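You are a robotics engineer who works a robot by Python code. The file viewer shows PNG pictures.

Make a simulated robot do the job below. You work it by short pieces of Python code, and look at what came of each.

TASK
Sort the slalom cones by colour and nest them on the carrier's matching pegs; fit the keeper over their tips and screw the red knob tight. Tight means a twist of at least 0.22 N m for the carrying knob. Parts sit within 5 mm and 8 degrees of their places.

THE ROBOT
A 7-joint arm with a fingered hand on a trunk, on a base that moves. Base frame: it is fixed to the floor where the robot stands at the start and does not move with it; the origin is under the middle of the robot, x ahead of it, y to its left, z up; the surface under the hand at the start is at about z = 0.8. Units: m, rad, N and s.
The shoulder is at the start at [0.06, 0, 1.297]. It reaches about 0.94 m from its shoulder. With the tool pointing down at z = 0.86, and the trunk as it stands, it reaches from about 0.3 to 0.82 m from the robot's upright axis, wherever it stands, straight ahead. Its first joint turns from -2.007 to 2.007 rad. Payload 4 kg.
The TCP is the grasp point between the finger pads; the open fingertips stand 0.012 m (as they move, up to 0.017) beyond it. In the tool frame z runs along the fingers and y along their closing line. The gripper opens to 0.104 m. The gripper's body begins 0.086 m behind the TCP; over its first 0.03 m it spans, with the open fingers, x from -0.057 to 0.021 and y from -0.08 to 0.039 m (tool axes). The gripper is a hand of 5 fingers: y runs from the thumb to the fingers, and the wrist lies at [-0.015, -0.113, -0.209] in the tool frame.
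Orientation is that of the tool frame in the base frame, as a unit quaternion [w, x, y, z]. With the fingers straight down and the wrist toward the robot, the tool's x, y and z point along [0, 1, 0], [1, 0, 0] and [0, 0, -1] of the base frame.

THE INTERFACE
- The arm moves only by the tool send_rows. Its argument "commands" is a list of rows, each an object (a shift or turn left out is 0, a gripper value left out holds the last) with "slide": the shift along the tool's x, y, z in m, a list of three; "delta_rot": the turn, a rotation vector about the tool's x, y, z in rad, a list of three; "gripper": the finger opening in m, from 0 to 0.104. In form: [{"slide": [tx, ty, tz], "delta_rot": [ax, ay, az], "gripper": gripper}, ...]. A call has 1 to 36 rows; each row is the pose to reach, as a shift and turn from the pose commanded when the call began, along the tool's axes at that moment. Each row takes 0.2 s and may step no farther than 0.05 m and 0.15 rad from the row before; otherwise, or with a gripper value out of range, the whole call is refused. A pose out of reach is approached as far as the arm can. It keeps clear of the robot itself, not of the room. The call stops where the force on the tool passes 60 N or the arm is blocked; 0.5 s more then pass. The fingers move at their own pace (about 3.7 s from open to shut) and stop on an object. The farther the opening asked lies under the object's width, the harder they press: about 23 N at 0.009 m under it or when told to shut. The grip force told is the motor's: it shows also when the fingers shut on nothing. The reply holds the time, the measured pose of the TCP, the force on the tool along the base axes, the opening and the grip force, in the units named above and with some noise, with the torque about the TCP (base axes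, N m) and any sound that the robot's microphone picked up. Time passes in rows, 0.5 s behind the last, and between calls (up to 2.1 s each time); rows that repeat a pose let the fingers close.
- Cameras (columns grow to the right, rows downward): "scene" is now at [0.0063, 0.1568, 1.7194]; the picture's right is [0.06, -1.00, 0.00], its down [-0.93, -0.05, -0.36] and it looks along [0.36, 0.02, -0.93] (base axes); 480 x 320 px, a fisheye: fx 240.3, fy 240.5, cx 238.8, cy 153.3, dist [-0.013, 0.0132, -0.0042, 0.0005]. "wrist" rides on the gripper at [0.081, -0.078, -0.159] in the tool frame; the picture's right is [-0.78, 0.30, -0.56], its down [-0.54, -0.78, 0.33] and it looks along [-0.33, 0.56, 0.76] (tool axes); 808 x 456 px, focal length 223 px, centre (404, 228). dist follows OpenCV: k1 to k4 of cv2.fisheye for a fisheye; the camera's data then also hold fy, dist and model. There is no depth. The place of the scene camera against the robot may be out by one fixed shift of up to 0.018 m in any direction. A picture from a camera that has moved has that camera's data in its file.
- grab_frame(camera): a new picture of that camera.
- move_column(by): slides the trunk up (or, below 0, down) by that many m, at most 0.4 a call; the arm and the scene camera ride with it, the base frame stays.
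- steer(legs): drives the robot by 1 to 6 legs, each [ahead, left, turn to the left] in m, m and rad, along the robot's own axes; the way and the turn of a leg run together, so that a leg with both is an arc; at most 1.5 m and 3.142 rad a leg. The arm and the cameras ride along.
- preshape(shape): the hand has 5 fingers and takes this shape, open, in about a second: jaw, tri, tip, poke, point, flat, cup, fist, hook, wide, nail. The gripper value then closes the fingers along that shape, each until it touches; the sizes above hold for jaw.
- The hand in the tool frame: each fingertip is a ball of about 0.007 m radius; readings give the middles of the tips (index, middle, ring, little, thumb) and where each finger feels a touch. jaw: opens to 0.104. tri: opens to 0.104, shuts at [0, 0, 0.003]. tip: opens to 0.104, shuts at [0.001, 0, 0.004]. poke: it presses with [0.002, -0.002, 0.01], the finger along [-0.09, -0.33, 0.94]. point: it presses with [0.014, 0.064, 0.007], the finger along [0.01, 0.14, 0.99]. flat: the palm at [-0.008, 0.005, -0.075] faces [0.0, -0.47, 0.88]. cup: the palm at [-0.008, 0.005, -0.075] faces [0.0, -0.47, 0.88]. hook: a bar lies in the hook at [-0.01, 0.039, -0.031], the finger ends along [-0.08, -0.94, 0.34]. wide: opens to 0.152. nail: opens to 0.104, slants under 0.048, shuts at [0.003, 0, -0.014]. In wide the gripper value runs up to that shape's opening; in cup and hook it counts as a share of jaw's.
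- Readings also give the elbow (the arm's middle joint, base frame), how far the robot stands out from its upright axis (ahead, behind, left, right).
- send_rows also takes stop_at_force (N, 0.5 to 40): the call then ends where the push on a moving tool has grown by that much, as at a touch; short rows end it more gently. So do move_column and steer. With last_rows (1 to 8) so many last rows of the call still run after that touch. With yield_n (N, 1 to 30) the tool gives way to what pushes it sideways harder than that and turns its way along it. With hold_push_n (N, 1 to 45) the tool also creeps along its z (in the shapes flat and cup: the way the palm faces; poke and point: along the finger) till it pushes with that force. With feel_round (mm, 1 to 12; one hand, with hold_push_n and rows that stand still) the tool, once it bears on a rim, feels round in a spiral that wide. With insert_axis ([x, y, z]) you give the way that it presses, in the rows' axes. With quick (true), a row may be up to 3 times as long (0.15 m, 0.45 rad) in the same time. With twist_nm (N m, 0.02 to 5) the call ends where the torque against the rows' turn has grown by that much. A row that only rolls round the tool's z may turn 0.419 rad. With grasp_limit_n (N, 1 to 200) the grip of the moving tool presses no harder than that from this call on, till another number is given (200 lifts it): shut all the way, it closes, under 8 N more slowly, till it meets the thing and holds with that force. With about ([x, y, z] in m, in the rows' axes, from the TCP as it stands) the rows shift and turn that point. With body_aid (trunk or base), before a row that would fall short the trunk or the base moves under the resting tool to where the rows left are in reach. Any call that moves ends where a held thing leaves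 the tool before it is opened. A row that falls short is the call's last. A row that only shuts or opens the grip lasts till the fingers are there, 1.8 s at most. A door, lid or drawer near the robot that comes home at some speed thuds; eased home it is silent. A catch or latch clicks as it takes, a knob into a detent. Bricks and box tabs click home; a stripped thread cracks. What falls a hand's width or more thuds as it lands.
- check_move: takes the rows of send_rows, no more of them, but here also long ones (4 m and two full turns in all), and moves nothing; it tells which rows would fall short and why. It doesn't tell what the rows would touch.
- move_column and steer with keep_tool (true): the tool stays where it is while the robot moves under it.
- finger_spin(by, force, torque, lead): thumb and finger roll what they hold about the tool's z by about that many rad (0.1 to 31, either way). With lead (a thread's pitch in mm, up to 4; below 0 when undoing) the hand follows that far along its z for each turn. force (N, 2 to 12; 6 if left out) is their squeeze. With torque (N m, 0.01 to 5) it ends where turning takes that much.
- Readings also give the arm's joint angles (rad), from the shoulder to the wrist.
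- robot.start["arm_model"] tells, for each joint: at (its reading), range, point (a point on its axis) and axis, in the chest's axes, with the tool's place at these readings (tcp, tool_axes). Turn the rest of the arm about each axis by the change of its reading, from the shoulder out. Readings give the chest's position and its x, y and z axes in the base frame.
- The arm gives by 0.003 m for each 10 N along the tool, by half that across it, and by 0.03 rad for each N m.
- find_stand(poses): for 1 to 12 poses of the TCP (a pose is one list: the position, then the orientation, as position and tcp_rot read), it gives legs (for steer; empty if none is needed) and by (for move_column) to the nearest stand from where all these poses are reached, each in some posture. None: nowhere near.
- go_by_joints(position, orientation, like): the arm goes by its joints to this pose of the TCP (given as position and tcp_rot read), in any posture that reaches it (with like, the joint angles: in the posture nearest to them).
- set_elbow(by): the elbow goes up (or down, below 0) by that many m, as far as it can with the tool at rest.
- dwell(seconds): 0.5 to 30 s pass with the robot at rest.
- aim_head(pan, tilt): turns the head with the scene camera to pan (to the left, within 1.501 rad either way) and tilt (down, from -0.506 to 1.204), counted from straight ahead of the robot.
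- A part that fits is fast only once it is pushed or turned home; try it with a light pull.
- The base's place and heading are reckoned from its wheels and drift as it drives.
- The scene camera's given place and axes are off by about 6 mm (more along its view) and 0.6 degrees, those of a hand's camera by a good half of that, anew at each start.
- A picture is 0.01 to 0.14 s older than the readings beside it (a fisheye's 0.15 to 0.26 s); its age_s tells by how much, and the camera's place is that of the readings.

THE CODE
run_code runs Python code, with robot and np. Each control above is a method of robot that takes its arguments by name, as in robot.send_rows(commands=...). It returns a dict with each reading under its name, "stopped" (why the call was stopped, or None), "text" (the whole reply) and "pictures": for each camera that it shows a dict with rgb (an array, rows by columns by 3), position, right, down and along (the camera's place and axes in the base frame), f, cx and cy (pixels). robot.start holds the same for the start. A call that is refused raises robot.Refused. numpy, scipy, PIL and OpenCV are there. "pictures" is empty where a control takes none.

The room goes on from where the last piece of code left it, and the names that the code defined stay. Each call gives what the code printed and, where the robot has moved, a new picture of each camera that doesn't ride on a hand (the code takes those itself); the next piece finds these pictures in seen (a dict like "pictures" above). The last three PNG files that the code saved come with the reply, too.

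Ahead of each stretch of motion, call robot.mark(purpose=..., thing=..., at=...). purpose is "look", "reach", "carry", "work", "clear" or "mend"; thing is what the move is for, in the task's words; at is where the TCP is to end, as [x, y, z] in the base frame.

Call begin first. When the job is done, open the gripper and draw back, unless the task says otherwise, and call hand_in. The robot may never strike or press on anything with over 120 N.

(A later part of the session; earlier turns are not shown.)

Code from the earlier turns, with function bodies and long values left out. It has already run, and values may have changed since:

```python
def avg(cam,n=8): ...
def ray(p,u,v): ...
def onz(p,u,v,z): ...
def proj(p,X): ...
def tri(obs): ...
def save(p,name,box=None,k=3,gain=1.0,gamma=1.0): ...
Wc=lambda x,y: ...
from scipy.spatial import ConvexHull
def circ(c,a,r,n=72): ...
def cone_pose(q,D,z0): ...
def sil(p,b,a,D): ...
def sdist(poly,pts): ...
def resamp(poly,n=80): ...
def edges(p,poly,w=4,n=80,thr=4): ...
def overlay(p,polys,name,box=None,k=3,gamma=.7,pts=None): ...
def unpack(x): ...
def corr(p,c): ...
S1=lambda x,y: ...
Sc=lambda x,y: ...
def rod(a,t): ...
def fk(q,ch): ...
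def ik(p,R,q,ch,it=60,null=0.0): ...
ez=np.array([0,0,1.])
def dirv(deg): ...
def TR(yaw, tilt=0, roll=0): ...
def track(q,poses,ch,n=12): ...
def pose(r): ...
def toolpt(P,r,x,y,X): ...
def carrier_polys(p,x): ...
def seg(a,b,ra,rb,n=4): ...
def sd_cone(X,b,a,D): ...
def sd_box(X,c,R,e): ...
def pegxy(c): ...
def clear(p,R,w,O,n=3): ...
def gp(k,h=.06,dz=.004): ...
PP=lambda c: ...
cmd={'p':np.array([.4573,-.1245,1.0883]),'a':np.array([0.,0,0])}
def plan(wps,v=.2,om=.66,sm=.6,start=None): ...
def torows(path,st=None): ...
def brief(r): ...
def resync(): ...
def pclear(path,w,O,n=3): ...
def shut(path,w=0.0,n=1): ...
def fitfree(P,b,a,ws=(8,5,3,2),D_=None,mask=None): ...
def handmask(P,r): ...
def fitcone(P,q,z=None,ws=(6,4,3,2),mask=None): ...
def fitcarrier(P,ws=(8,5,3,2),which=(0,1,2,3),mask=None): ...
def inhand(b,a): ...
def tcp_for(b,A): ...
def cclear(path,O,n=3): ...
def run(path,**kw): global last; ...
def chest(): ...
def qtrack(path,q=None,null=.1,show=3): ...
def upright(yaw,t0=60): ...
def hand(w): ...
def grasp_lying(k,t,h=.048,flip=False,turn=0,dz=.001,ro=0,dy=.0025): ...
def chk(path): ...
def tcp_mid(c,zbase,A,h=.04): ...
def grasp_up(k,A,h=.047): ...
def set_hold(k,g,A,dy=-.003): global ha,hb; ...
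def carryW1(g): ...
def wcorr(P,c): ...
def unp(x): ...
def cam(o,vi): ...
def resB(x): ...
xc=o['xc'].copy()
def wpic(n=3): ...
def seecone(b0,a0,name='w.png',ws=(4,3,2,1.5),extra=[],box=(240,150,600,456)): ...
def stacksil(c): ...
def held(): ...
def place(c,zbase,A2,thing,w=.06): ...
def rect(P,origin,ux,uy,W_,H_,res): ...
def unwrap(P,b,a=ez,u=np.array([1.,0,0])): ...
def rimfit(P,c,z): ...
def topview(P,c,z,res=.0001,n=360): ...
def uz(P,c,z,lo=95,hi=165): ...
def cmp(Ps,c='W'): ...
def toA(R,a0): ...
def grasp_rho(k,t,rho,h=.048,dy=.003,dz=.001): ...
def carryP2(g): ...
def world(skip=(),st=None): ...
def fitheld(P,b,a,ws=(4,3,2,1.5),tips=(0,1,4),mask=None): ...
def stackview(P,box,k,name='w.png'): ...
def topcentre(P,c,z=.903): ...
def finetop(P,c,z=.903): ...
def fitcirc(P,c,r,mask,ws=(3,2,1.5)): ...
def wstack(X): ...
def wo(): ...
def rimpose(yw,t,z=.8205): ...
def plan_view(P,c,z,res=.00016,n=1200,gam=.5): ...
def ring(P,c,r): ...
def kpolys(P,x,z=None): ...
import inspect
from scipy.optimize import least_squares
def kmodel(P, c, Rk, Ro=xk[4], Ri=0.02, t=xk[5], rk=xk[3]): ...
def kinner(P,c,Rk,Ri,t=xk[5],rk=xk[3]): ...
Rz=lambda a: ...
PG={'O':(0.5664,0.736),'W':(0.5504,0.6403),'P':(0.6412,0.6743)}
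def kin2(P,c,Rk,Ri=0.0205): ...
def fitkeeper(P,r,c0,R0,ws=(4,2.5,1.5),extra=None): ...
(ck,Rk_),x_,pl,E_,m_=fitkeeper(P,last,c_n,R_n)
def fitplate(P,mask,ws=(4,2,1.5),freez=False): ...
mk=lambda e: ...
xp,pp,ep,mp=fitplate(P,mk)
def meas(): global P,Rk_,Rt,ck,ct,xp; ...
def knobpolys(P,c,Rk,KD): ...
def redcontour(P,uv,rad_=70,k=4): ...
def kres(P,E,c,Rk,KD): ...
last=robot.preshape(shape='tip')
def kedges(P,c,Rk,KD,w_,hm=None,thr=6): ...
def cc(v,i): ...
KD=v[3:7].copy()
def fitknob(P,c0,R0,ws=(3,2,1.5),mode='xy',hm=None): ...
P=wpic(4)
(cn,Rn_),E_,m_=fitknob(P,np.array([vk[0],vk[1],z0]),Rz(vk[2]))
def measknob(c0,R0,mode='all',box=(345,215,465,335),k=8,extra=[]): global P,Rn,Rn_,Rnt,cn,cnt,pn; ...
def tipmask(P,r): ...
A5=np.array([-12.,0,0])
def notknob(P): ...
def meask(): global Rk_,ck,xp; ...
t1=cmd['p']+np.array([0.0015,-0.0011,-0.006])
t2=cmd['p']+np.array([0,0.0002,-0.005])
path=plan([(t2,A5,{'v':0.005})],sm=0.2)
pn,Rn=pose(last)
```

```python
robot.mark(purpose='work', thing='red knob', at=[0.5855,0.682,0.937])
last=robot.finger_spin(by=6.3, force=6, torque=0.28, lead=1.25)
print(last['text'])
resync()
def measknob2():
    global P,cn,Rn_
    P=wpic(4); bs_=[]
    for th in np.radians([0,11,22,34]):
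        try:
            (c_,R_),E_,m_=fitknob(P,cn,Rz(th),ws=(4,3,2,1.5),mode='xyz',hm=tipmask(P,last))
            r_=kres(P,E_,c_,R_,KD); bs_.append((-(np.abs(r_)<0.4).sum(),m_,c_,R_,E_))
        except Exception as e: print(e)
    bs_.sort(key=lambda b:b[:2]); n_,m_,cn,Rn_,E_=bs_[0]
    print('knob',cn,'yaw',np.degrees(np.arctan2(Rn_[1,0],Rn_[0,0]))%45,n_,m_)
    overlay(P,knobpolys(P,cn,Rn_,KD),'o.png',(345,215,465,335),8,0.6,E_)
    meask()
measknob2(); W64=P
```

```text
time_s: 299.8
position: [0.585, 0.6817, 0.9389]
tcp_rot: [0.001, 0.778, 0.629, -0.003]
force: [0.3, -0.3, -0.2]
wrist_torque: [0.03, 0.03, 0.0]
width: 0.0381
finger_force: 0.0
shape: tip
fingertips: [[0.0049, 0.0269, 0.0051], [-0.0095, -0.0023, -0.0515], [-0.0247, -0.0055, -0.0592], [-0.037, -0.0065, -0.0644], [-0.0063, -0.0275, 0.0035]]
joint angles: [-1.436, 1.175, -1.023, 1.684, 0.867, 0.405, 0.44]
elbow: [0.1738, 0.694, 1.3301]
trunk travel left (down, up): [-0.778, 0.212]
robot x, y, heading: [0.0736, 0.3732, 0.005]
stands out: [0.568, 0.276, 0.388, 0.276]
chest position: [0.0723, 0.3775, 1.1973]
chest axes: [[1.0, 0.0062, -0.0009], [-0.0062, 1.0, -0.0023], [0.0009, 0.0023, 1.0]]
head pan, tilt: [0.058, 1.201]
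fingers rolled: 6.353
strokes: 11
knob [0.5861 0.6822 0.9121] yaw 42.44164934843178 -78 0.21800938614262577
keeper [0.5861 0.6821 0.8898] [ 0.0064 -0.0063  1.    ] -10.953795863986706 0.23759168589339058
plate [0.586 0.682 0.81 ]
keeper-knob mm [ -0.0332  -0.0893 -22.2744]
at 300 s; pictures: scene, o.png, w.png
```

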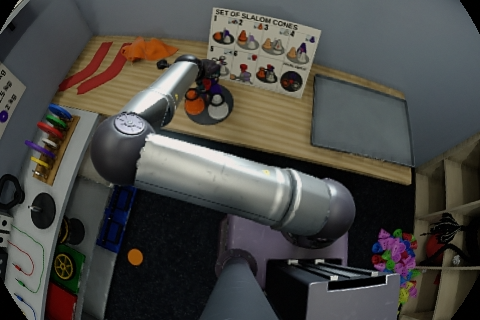

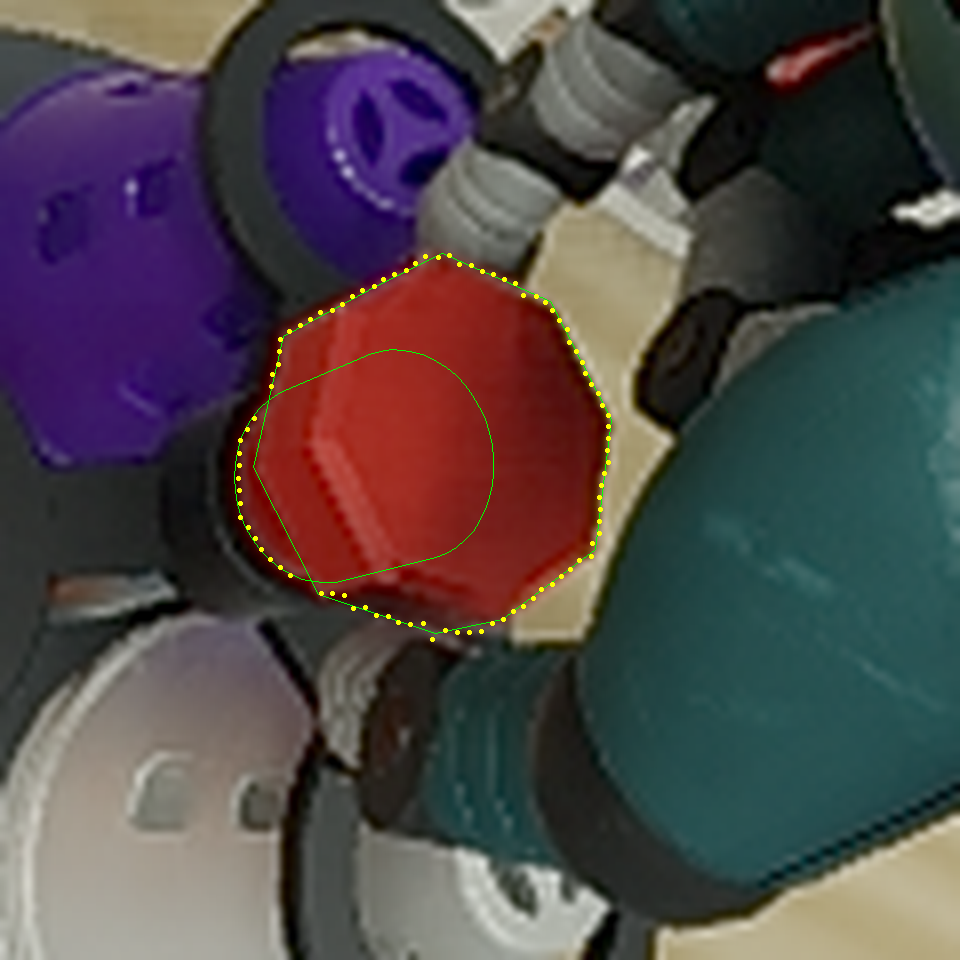

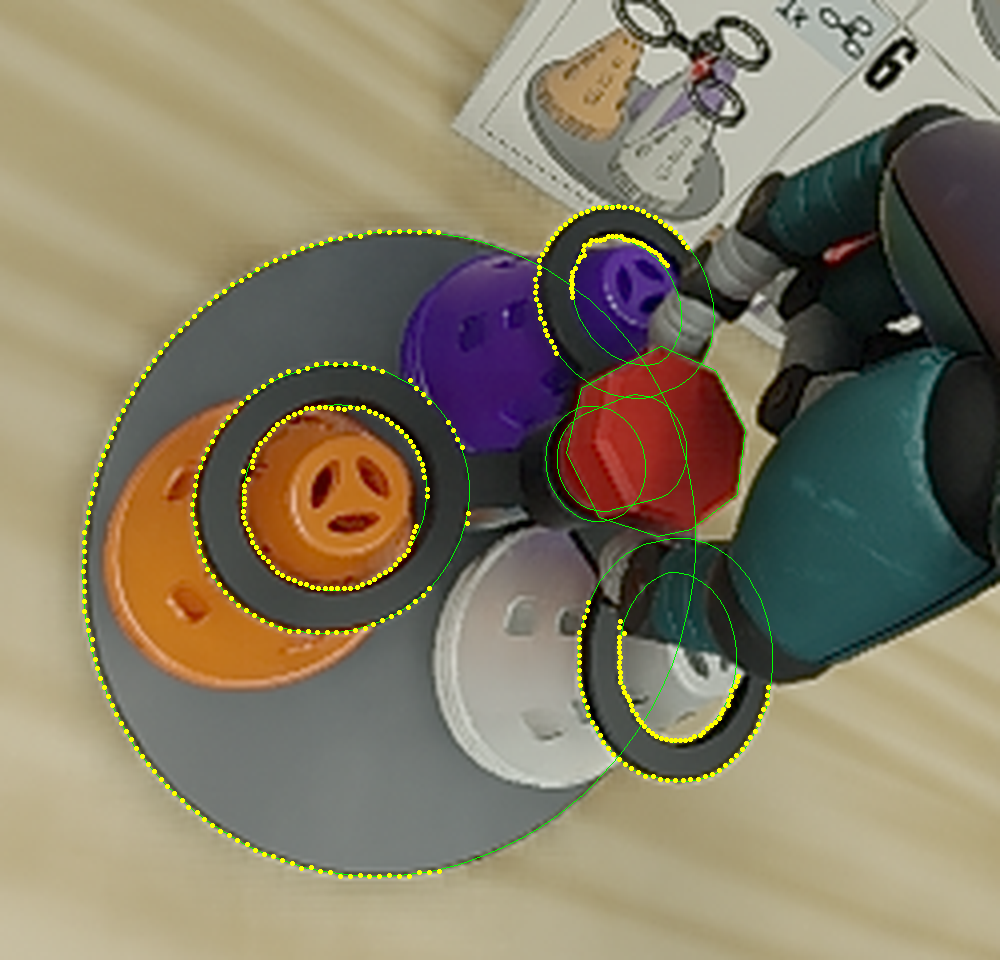

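```python
last=robot.finger_spin(by=17, force=6, torque=0.30, lead=1.25)
print(last['text']); print(last['stopped'])
resync()
measknob2(); W65=P
```

```text
time_s: 350.9
position: [0.5862, 0.6816, 0.9374]
tcp_rot: [0.004, 1.0, 0.027, -0.001]
force: [-0.1, 1.1, -0.1]
mean force: [0.1, -0.07, 0.15]
wrist_torque: [0.0, 0.0, -0.02]
width: 0.0426
finger_force: 0.1
shape: tip
fingertips: [[-0.0001, 0.0277, 0.0036], [-0.0085, -0.0048, -0.0479], [-0.0247, -0.0061, -0.057], [-0.0359, -0.0079, -0.0645], [-0.0018, -0.0304, 0.0025]]
joint angles: [-1.274, 1.511, -1.299, 1.061, 0.744, 1.524, 1.848]
elbow: [0.2328, 0.7093, 1.2174]
trunk travel left (down, up): [-0.778, 0.212]
robot x, y, heading: [0.0736, 0.3731, 0.005]
stands out: [0.547, 0.276, 0.481, 0.276]
chest position: [0.0727, 0.3777, 1.1973]
chest axes: [[1.0, 0.0061, -0.0012], [-0.0061, 1.0, -0.0025], [0.0012, 0.0025, 1.0]]
head pan, tilt: [0.058, 1.201]
fingers rolled: 11.327
strokes: 18
stopped: the twist at the wrist rose to the torque asked for
the twist at the wrist rose to the torque asked for
knob [0.5859 0.6815 0.9074] yaw 22.05944823948043 -71 0.22773317741769566
keeper [0.5886 0.6829 0.8841] [ 0.0326 -0.0238  0.9992] -10.161731063467807 0.3063612326510169
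plate [0.5863 0.6821 0.81  ]
keeper-knob mm [  2.633    1.3508 -23.3903]
at 351 s; pictures: scene, o.png, w.png
```

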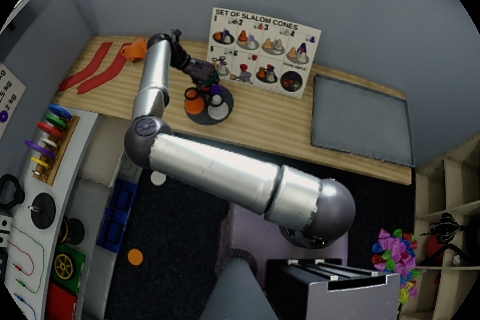

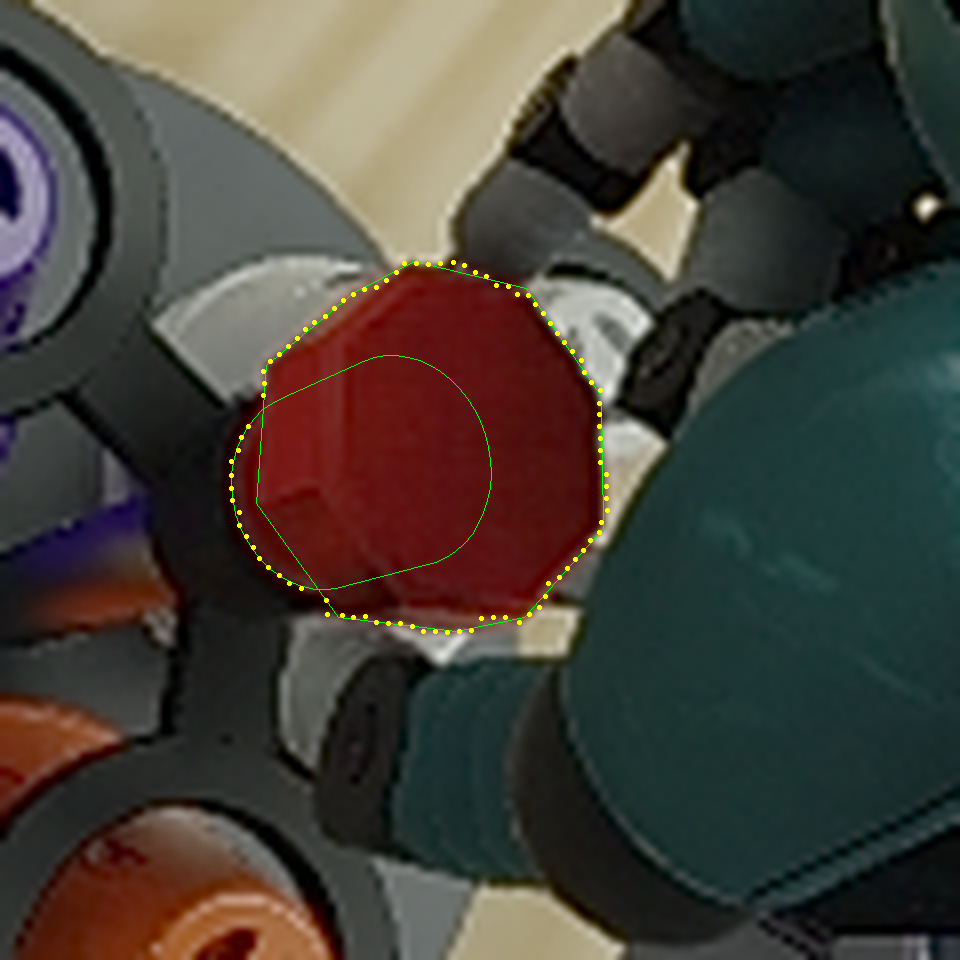

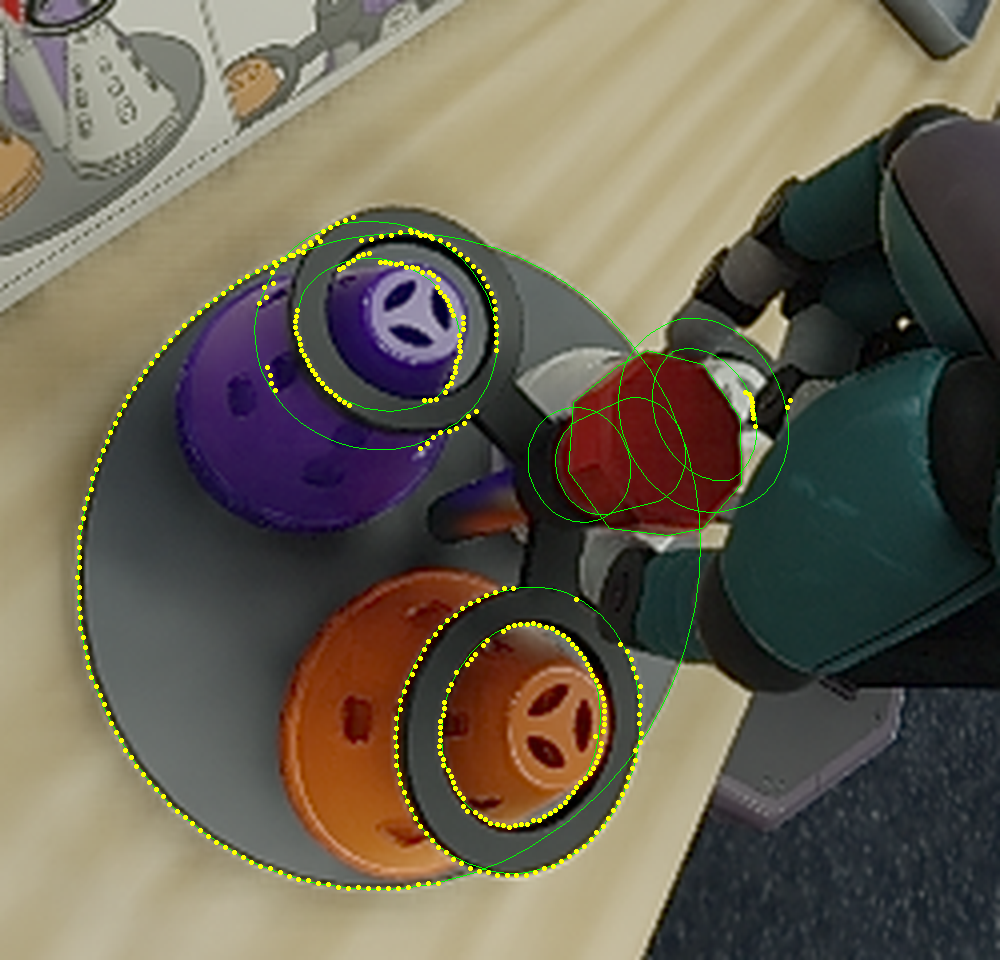

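```python
bs_=[]
for th in (-10,-13,-16,-19):
    (c_,R_),x_,pl,E_,m_=fitkeeper(P,last,np.array([0.586,0.682,0.8888]),Rz(np.radians(th)),extra=notknob(P))
    print(th,c_,R_[:,2],np.degrees(np.arctan2(R_[1,0],R_[0,0])),m_,len(E_)); bs_.append((m_,c_,R_,pl,E_))
m_,ck,Rk_,pl,E_=min(bs_,key=lambda b:b[0])
ex_=[proj(P,circ(np.array([*(np.array(PG[k_])-xc[:2]+xp[:2]),0.902]),ez,0.012)) for k_ in PG]+[proj(P,circ(np.array([*(np.array(PG[k_])-xc[:2]+xp[:2]),z_]),ez,0.0383)) for k_ in PG for z_ in (0.81,)]
overlay(P,pl+ex_,'w.png',(235,160,485,400),4,0.6,E_)
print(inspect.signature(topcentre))
```

```text
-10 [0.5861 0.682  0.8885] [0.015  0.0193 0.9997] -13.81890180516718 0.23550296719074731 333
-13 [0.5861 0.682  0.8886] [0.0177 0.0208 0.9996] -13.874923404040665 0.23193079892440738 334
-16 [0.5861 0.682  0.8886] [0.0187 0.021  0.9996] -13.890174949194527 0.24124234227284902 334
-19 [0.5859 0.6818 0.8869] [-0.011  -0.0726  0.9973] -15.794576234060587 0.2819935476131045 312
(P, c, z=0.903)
at 351 s; pictures: w.png
```

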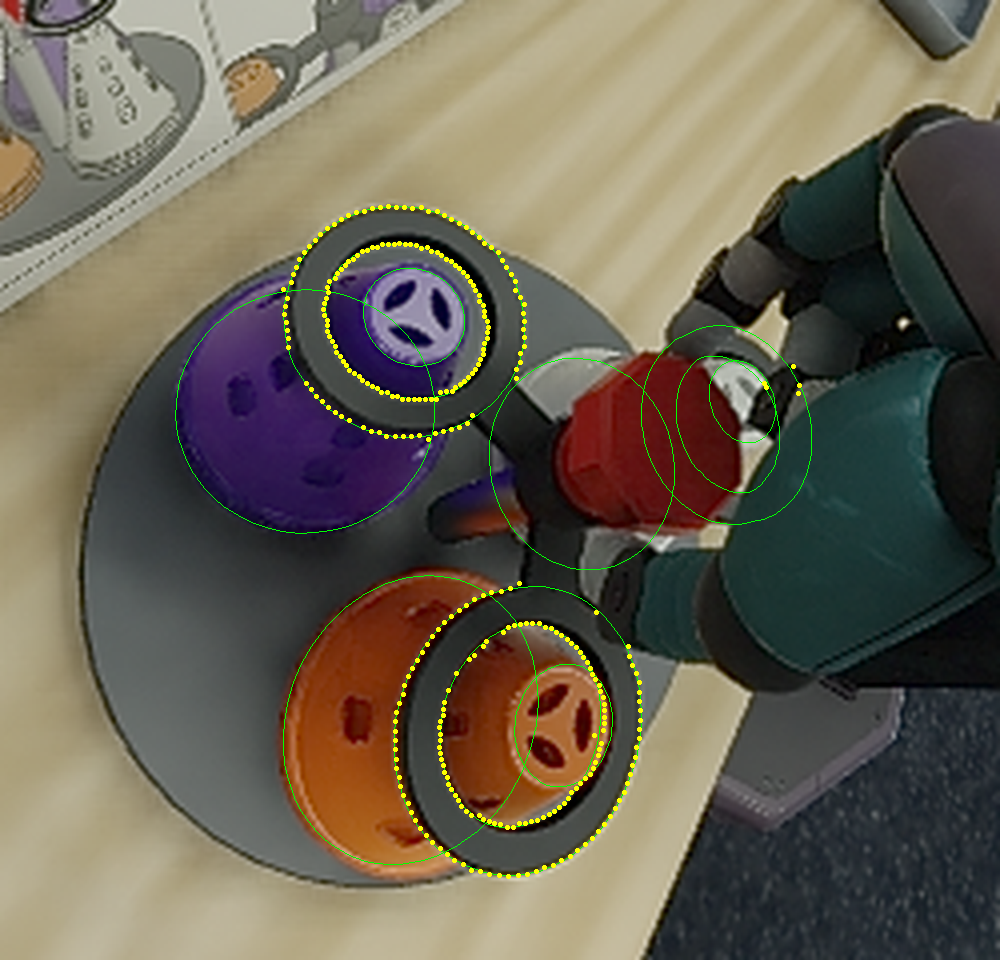

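```python
print(cmd)
robot.mark(purpose='work', thing='red knob', at=[float(v) for v in cmd['p']])
a_=cmd['a'].copy()
path=shut([],0.0,2)+[(cmd['p'].copy(),a_+[-1.2*(i+1),0,0],0.0) for i in range(16)]
run(path,grasp_limit_n=20,twist_nm=0.27)
print(last['text'])
print(cmd)
P=wpic(4); W66=P
(c_,R_),E_,m_=fitknob(P,cn,Rn_,ws=(3,2,1.5),mode='xyz',hm=tipmask(P,last))
print(c_,np.degrees(np.arctan2(R_[1,0],R_[0,0]))%45,m_)
(c2_,R2_),x_,pl,E2_,m2_=fitkeeper(P,last,ck,Rk_,extra=notknob(P)); print(c2_,R2_[:,2],np.degrees(np.arctan2(R2_[1,0],R2_[0,0])),m2_)
overlay(P,knobpolys(P,c_,R_,KD)+pl+ex_,'o.png',(255,170,475,390),4,0.6,E_)
```

```text
{'p': array([0.5862, 0.6816, 0.9374]), 'a': array([-86.9073,  -0.1269,  -0.4549])}
t 355.2 stop stopped in row 9: the torque grew by the amount asked; the commanded pose is now the measured one p [0.5861 0.6818 0.9374] err mm [0. 0. 0.] deg [ 0. -0.  0.] F [-0.4, 0.8, -0.6] w 0.0315 ff 20.1 
 q [-1.225, 1.515, -1.288, 0.991, 0.752, 1.609, 1.955] chest [0.0728, 0.3777, 1.1973]
  | touch: [[0.0003, 0.0177, 0.0041], -, -, -, [-0.0006, -0.0207, 0.003]]
  | joints allow a turn about the tool's z of: [1.047, -5.585]
  | stopped in row 9: the torque grew by the amount asked; the commanded pose is now the measured one
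time_s: 355.2
position: [0.5861, 0.6818, 0.9374]
tcp_rot: [0.006, 0.999, -0.032, -0.004]
force: [-0.4, 0.8, -0.6]
wrist_torque: [0.03, 0.01, 0.27]
width: 0.0315
finger_force: 20.1
shape: tip
fingertips: [[0.0029, 0.0234, 0.0043], [-0.0084, -0.0027, -0.0589], [-0.0241, -0.0043, -0.0657], [-0.0364, -0.0042, -0.0699], [-0.0015, -0.026, 0.0031]]
touch: [[0.0003, 0.0177, 0.0041], -, -, -, [-0.0006, -0.0207, 0.003]]
joint angles: [-1.225, 1.515, -1.288, 0.991, 0.752, 1.609, 1.955]
elbow: [0.2471, 0.7041, 1.2172]
joints allow a turn about the tool's z of: [1.047, -5.585]
trunk travel left (down, up): [-0.778, 0.212]
robot x, y, heading: [0.0736, 0.3731, 0.005]
stands out: [0.562, 0.276, 0.482, 0.276]
chest position: [0.0728, 0.3777, 1.1973]
chest axes: [[1.0, 0.0062, -0.0013], [-0.0062, 1.0, -0.0024], [0.0013, 0.0025, 1.0]]
head pan, tilt: [0.058, 1.201]
stopped in row 9: the torque grew by the amount asked; the commanded pose is now the measured one
{'p': array([0.5861, 0.6818, 0.9374]), 'a': array([-93.672 ,  -0.4363,  -0.7022])}
[0.5858 0.6825 0.9077] 21.922729986549538 0.23236181312907084
[0.5857 0.6826 0.8878] [-0.0017  0.0112  0.9999] -14.06047033244492 0.24725217042246056
at 355 s; pictures: scene, o.png
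```

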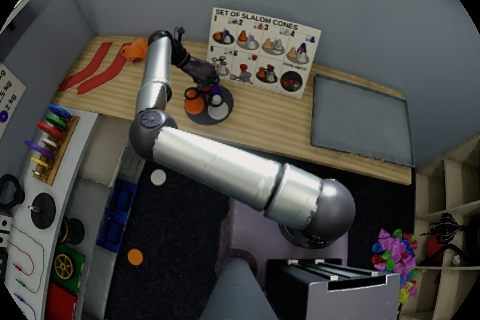

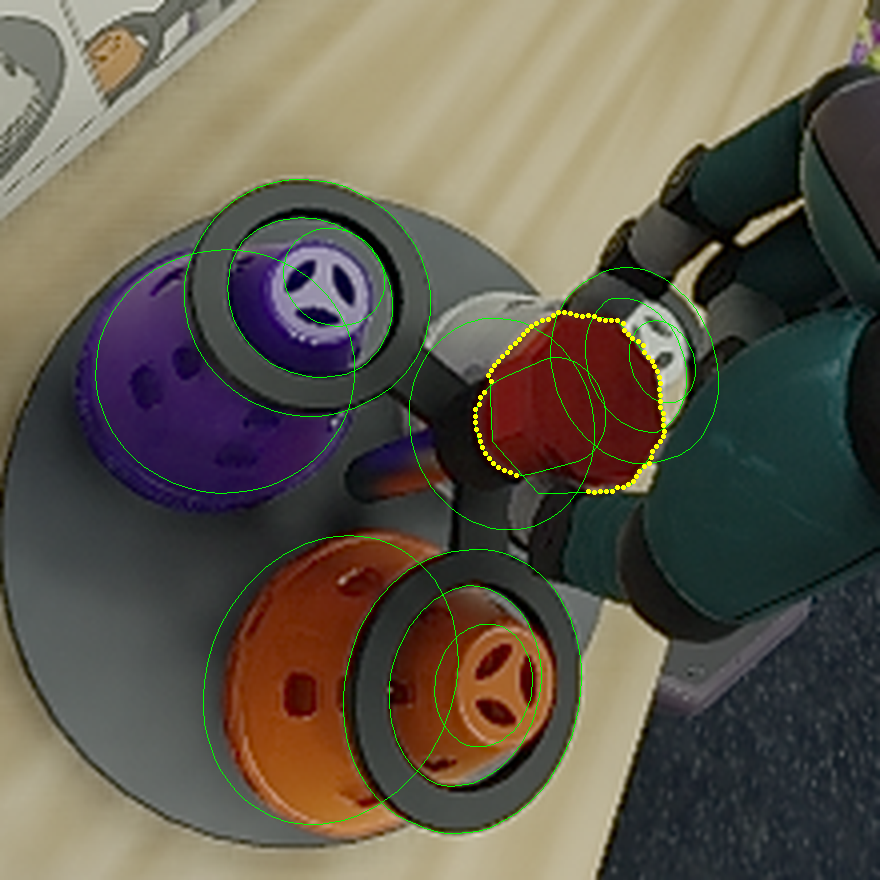

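```python
a_=cmd['a'].copy(); p_=cmd['p'].copy()
robot.mark(purpose='work', thing='red knob', at=[float(v) for v in p_+[0,0,0.002]])
path=[(p_+[0,0,0.0006*(i+1)],a_+[min(4.5,1.5*(i+1)),0,0],0.0) for i in range(6)]
run(path,stop_at_force=3)
print(last['text'])
P=wpic(4); W67=P
(c_,R_),E_,m_=fitknob(P,cn,Rn_,ws=(3,2,1.5),mode='xyz',hm=tipmask(P,last))
print(c_,np.degrees(np.arctan2(R_[1,0],R_[0,0]))%45,m_)
(c2_,R2_),x_,pl,E2_,m2_=fitkeeper(P,last,ck,Rk_,extra=notknob(P)); print(c2_,R2_[:,2],np.degrees(np.arctan2(R2_[1,0],R2_[0,0])),m2_)
overlay(P,knobpolys(P,c_,R_,KD)+pl,'o.png',(255,170,475,390),4,0.6,E_)
up=cmd['p']+[0,0,0.04]
end=np.array([0.555,0.655,1.04]); AE=np.array([-45.,0,0])
path=shut([],0.055,1)+plan([(up,cmd['a'],{'v':0.1,'g':0.07}),(end,AE,{'g':0.09})])
print(len(path), pclear(path[3:],0.09,world())); chk(path)
```

```text
t 356.4 stop stopped in row 3: the force on the tool changed by as much as was asked; the commanded pose now lies on the row's line, as far along as the tool got p [0.5865 0.6817 0.9373] err mm [0. 0. 0.] deg [-0.  0.  0.] F [1.6, -0.1, 0.0] w 0.0314 ff 19.4 
 q [-1.237, 1.511, -1.286, 1.007, 0.742, 1.585, 1.922] chest [0.0719, 0.3781, 1.1982]
  | touch: [[0.0008, 0.0184, 0.0037], -, -, -, [0.0036, -0.0192, 0.003]]
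  | joints allow a turn about the tool's z of: [1.047, -5.585]
  | stopped in row 3: the force on the tool changed by as much as was asked; the commanded pose now lies on the row's line, as far along as the tool got
time_s: 356.4
position: [0.5865, 0.6817, 0.9373]
tcp_rot: [0.008, 1.0, -0.012, -0.005]
force: [1.6, -0.1, 0.0]
wrist_torque: [-0.03, 0.0, 0.12]
width: 0.0314
finger_force: 19.4
shape: tip
fingertips: [[0.0028, 0.0219, 0.0043], [-0.0084, -0.0027, -0.0589], [-0.0241, -0.0043, -0.0657], [-0.0364, -0.0042, -0.0699], [0.0046, -0.0239, 0.0027]]
touch: [[0.0008, 0.0184, 0.0037], -, -, -, [0.0036, -0.0192, 0.003]]
joint angles: [-1.237, 1.511, -1.286, 1.007, 0.742, 1.585, 1.922]
elbow: [0.2432, 0.707, 1.2195]
joints allow a turn about the tool's z of: [1.047, -5.585]
trunk travel left (down, up): [-0.778, 0.212]
robot x, y, heading: [0.0736, 0.3731, 0.003]
stands out: [0.557, 0.276, 0.483, 0.276]
chest position: [0.0719, 0.3781, 1.1982]
chest axes: [[1.0, 0.0061, -0.0015], [-0.0061, 1.0, -0.0024], [0.0015, 0.0024, 1.0]]
head pan, tilt: [0.058, 1.201]
stopped in row 3: the force on the tool changed by as much as was asked; the commanded pose now lies on the row's line, as far along as the tool got
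[0.5847 0.6795 0.9055] 24.332408778899808 0.25893308419989985
[0.5853 0.6811 0.8877] [0.0035 0.0151 0.9999] -14.20212485620452 0.24285128890399277
12 [(53, 'fing', 'pegO', 0), (53, 'fing', 'post', 0), (124, 'fing', 'pegW', 6)]
every row is in reach
at 356 s; pictures: scene, o.png
```

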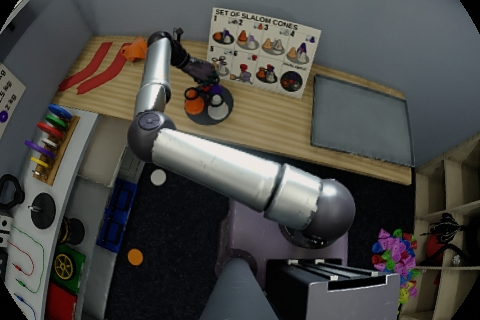

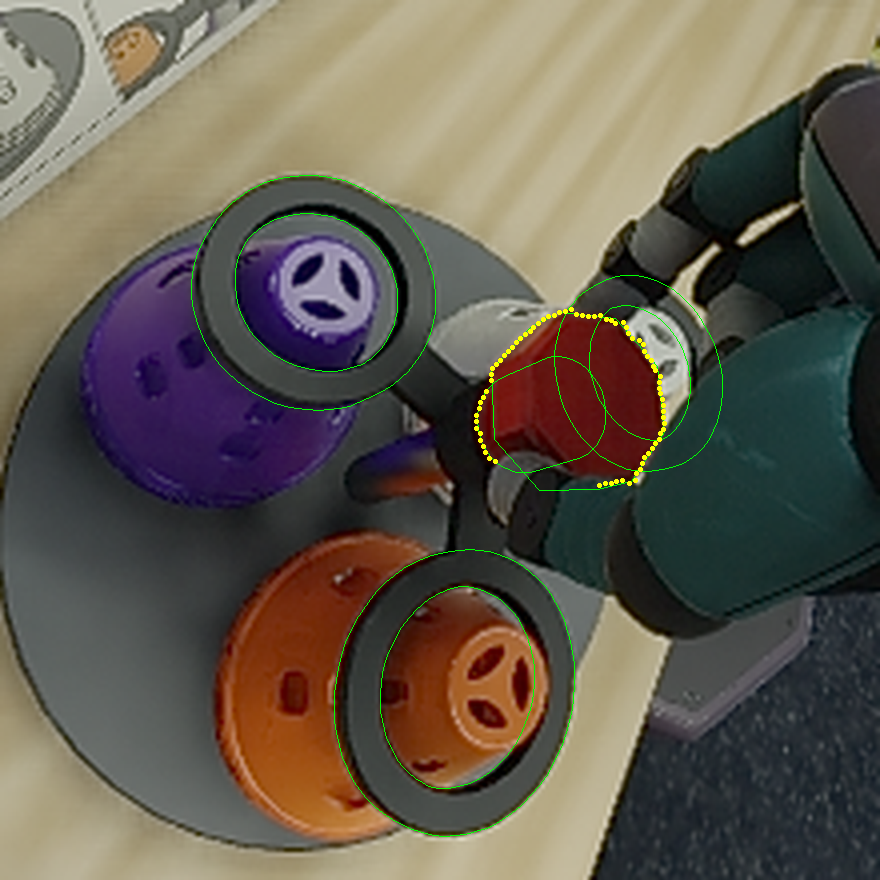

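```python
robot.mark(purpose='clear', thing='red knob', at=[float(v) for v in end])
run(path[:1])
assert last['width']>0.045
P=wpic(4); W68=P
(c_,R_),E_,m_=fitknob(P,cn,Rn_,ws=(3,2,1.5),mode='xyz',hm=tipmask(P,last))
print('knob',c_,np.degrees(np.arctan2(R_[1,0],R_[0,0]))%45,m_)
(c2_,R2_),x_,pl,E2_,m2_=fitkeeper(P,last,ck,Rk_,extra=notknob(P)); print('keeper',c2_,R2_[:,2],np.degrees(np.arctan2(R2_[1,0],R2_[0,0])),m2_)
yaw_=np.degrees(np.arctan2(R_[1,0],R_[0,0]))%45
overlay(P,knobpolys(P,c_,R_,KD)+pl,'o.png',(255,170,475,390),4,0.6,E_)
if abs(yaw_-22)<1.8:
    run(path[1:])
    P=wpic(5); W69=P
    uv=proj(P,np.array([[0.586,0.683,0.86]]))[0].astype(int)
    save(P,'w.png',(uv[0]-90,uv[1]-85,uv[0]+90,uv[1]+85),6,1,0.7)
```

```text
t 358.0 stop None p [0.586  0.6814 0.9381] err mm [-0.5 -0.3  0.8] deg [ 0.5 -0.6  0.3] F [0.7, -0.3, -0.2] w 0.0561 ff 0.1 
 q [-1.246, 1.508, -1.286, 1.023, 0.744, 1.569, 1.915] chest [0.0716, 0.3782, 1.1982]
  | mean force: [0.67, -0.12, 0.14]
  | joints allow a turn about the tool's z of: [1.047, -5.585]
knob [0.586  0.6813 0.9072] 23.40324543090345 0.2238044338067156
keeper [0.586  0.6817 0.8879] [0.0113 0.0171 0.9998] -13.901058623326215 0.24655426034387673
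t 360.6 stop None p [0.5532 0.6549 1.0396] err mm [-1.8 -0.1 -0.4] deg [ 0.2 -0.2  0.3] F [-0.2, 0.5, 0.5] w 0.0903 ff 0.1 
 q [-1.593, 1.185, -1.34, 1.628, 0.609, 0.953, 1.094] chest [0.0728, 0.3764, 1.198]
  | joints allow a turn about the tool's z of: [2.094, -4.887]
at 361 s; pictures: scene, o.png, w.png
```

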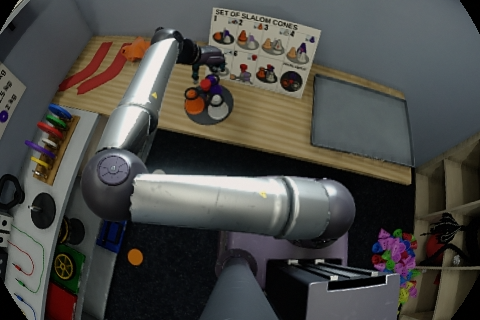

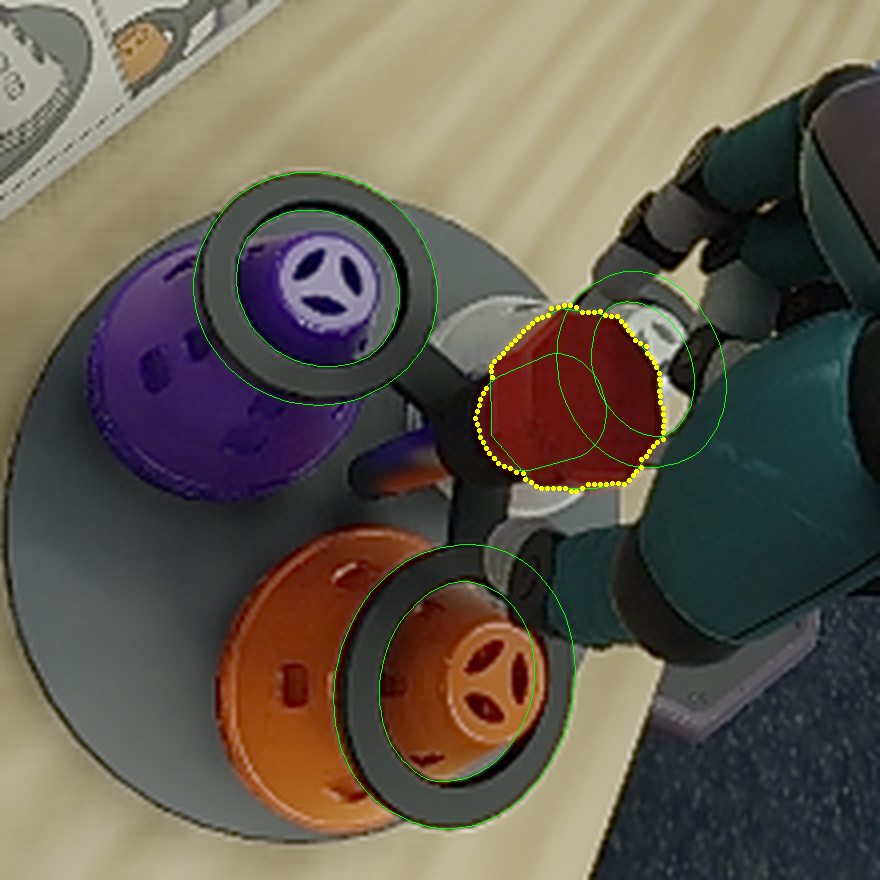

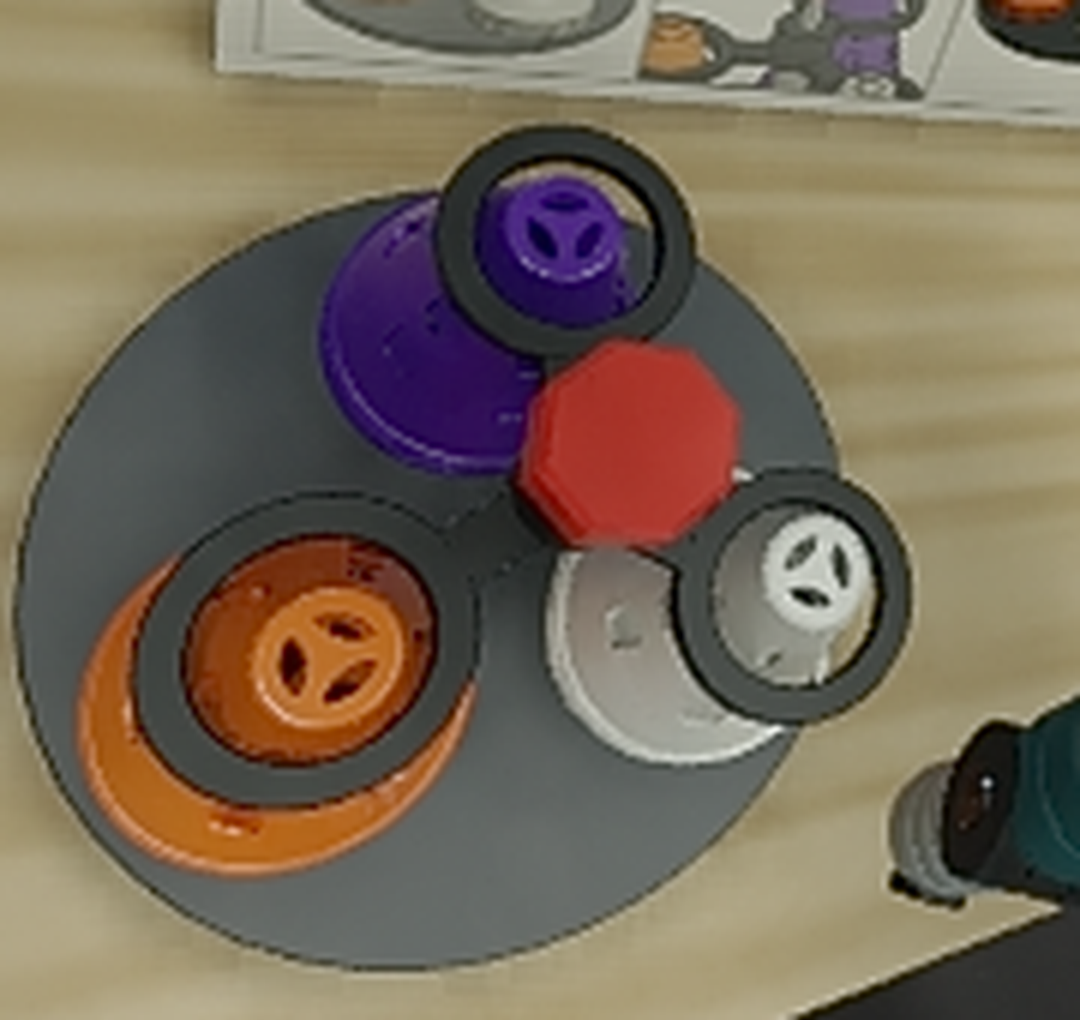

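```python
P=W69
(cn,Rn_),E_,m_=fitknob(P,cn,Rn_,ws=(3,2,1.5),mode='xy')
print('knob',cn,np.degrees(np.arctan2(Rn_[1,0],Rn_[0,0]))%45,m_)
(c2_,R2_),x_,pl,E2_,m2_=fitkeeper(P,last,ck,Rk_,extra=notknob(P)); print('keeper',c2_,R2_[:,2],np.degrees(np.arctan2(R2_[1,0],R2_[0,0])),m2_)
xp,pp,ep,mp=fitplate(P,lambda e:np.ones(len(e),bool)); print('plate',xp)
ex_=[]
for k_ in PG:
    c0_=np.array([*(np.array(PG[k_])-xc[:2]+xp[:2]),0.902])
    ex_+=[proj(P,circ(c0_,ez,0.012)),proj(P,circ(c0_-[0,0,0.092],ez,0.0383)),proj(P,circ(c0_-[0,0,0.080],ez,0.0383))]
    v=c0_[:2].copy()
    for w_ in (2.5,1.5,1):
        e=edges(P,proj(P,circ(np.r_[v,0.902],ez,0.012)),w_,48,4)
        v=least_squares(lambda v: sdist(proj(P,circ(np.r_[v,0.902],ez,0.012)),e),v,x_scale=1e-3,loss='cauchy',f_scale=.4).x
    print(k_,'tip off peg mm',(v-c0_[:2])*1e3)
overlay(P,ex_,'o.png',(uv[0]-90,uv[1]-85,uv[0]+90,uv[1]+85),6,0.6)
Sx=avg('scene',6); save(Sx,'s.png',(40,0,440,180),3,1,0.8)
```

```text
knob [0.587  0.683  0.9074] 23.010131385594356 0.1920992332801379
keeper [0.5868 0.6833 0.8877] [ 0.0075 -0.0046  1.    ] -13.92737305084454 0.24803970583832663
plate [0.5867 0.6834 0.81  ]
O tip off peg mm [-0.1125 -8.6161]
W tip off peg mm [ 1.3739 -6.0968]
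P tip off peg mm [ 1.7    -5.2824]
at 361 s; pictures: o.png, s.png
```

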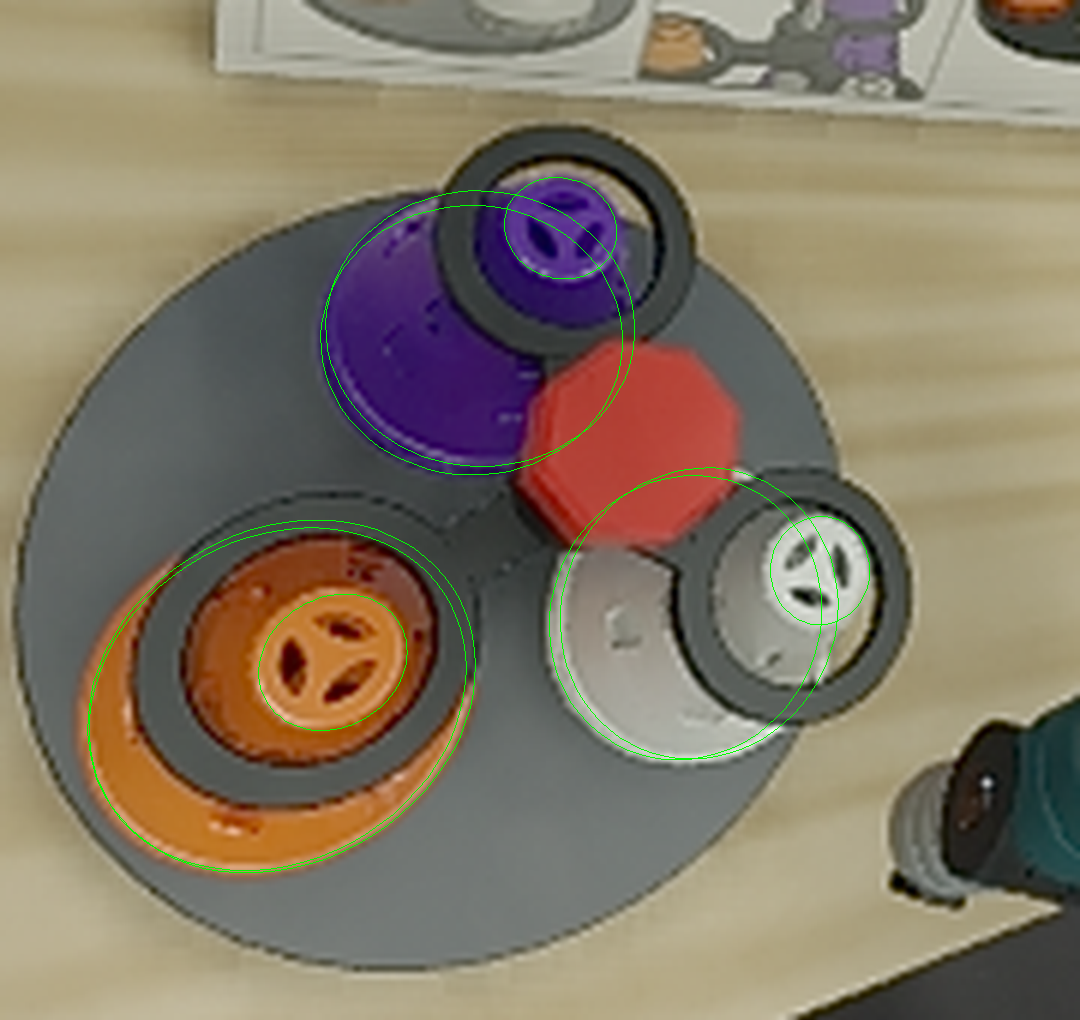

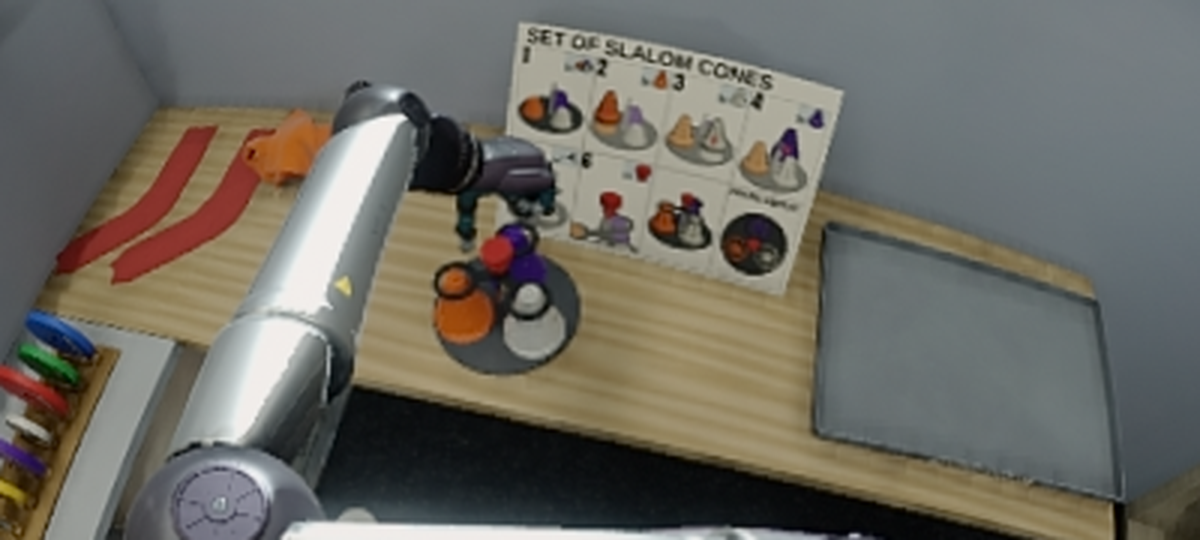

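```python
def hull(uv): return uv[ConvexHull(uv).vertices]
ex_=[]
for k_ in PG:
    c0_=np.array([*(np.array(PG[k_])-xc[:2]+xp[:2]),0.902])
    q=proj(P,circ(c0_,ez,0.012)); print('self distance px, raw / hull:',np.abs(sdist(q,q)).max().round(2),np.abs(sdist(hull(q),q)).max().round(2))
    v=np.r_[c0_[:2],0.012]
    f_=lambda v: hull(proj(P,circ(np.r_[v[:2],0.902],ez,v[2])))
    for w_ in (2,1.5,1):
        e=edges(P,f_(v),w_,48,4)
        v=least_squares(lambda v: sdist(f_(v),e),v,x_scale=1e-3,loss='cauchy',f_scale=.4).x
    print(k_,'tip off peg mm',(v[:2]-c0_[:2])*1e3,v[2]); ex_.append(f_(v))
overlay(P,ex_,'o.png',(uv[0]-90,uv[1]-85,uv[0]+90,uv[1]+85),5,0.6)
```

```text
self distance px, raw / hull: 25.72 0.0
O tip off peg mm [1.0598 0.6017] 0.012347193618058411
self distance px, raw / hull: 17.99 0.0
W tip off peg mm [0.0022 0.8676] 0.012590498602952417
self distance px, raw / hull: 18.96 0.0
P tip off peg mm [-0.2246 -0.6171] 0.0125104339061347
at 361 s; pictures: o.png
```

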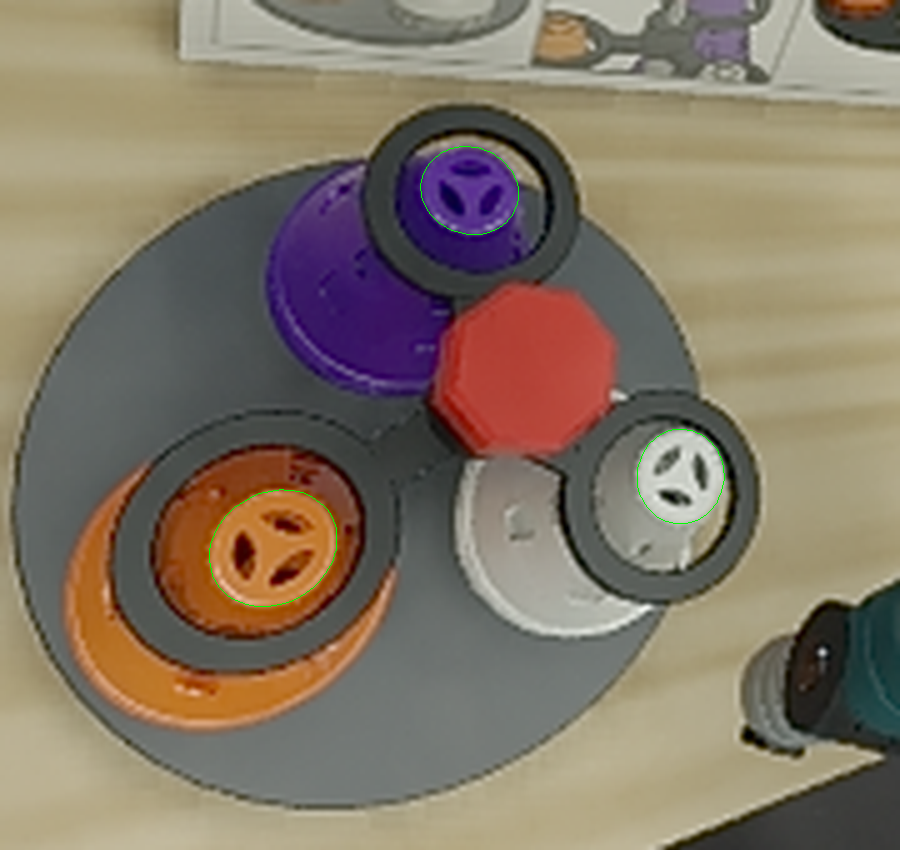

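Request:
hand_in()

```text
Handed in.
```

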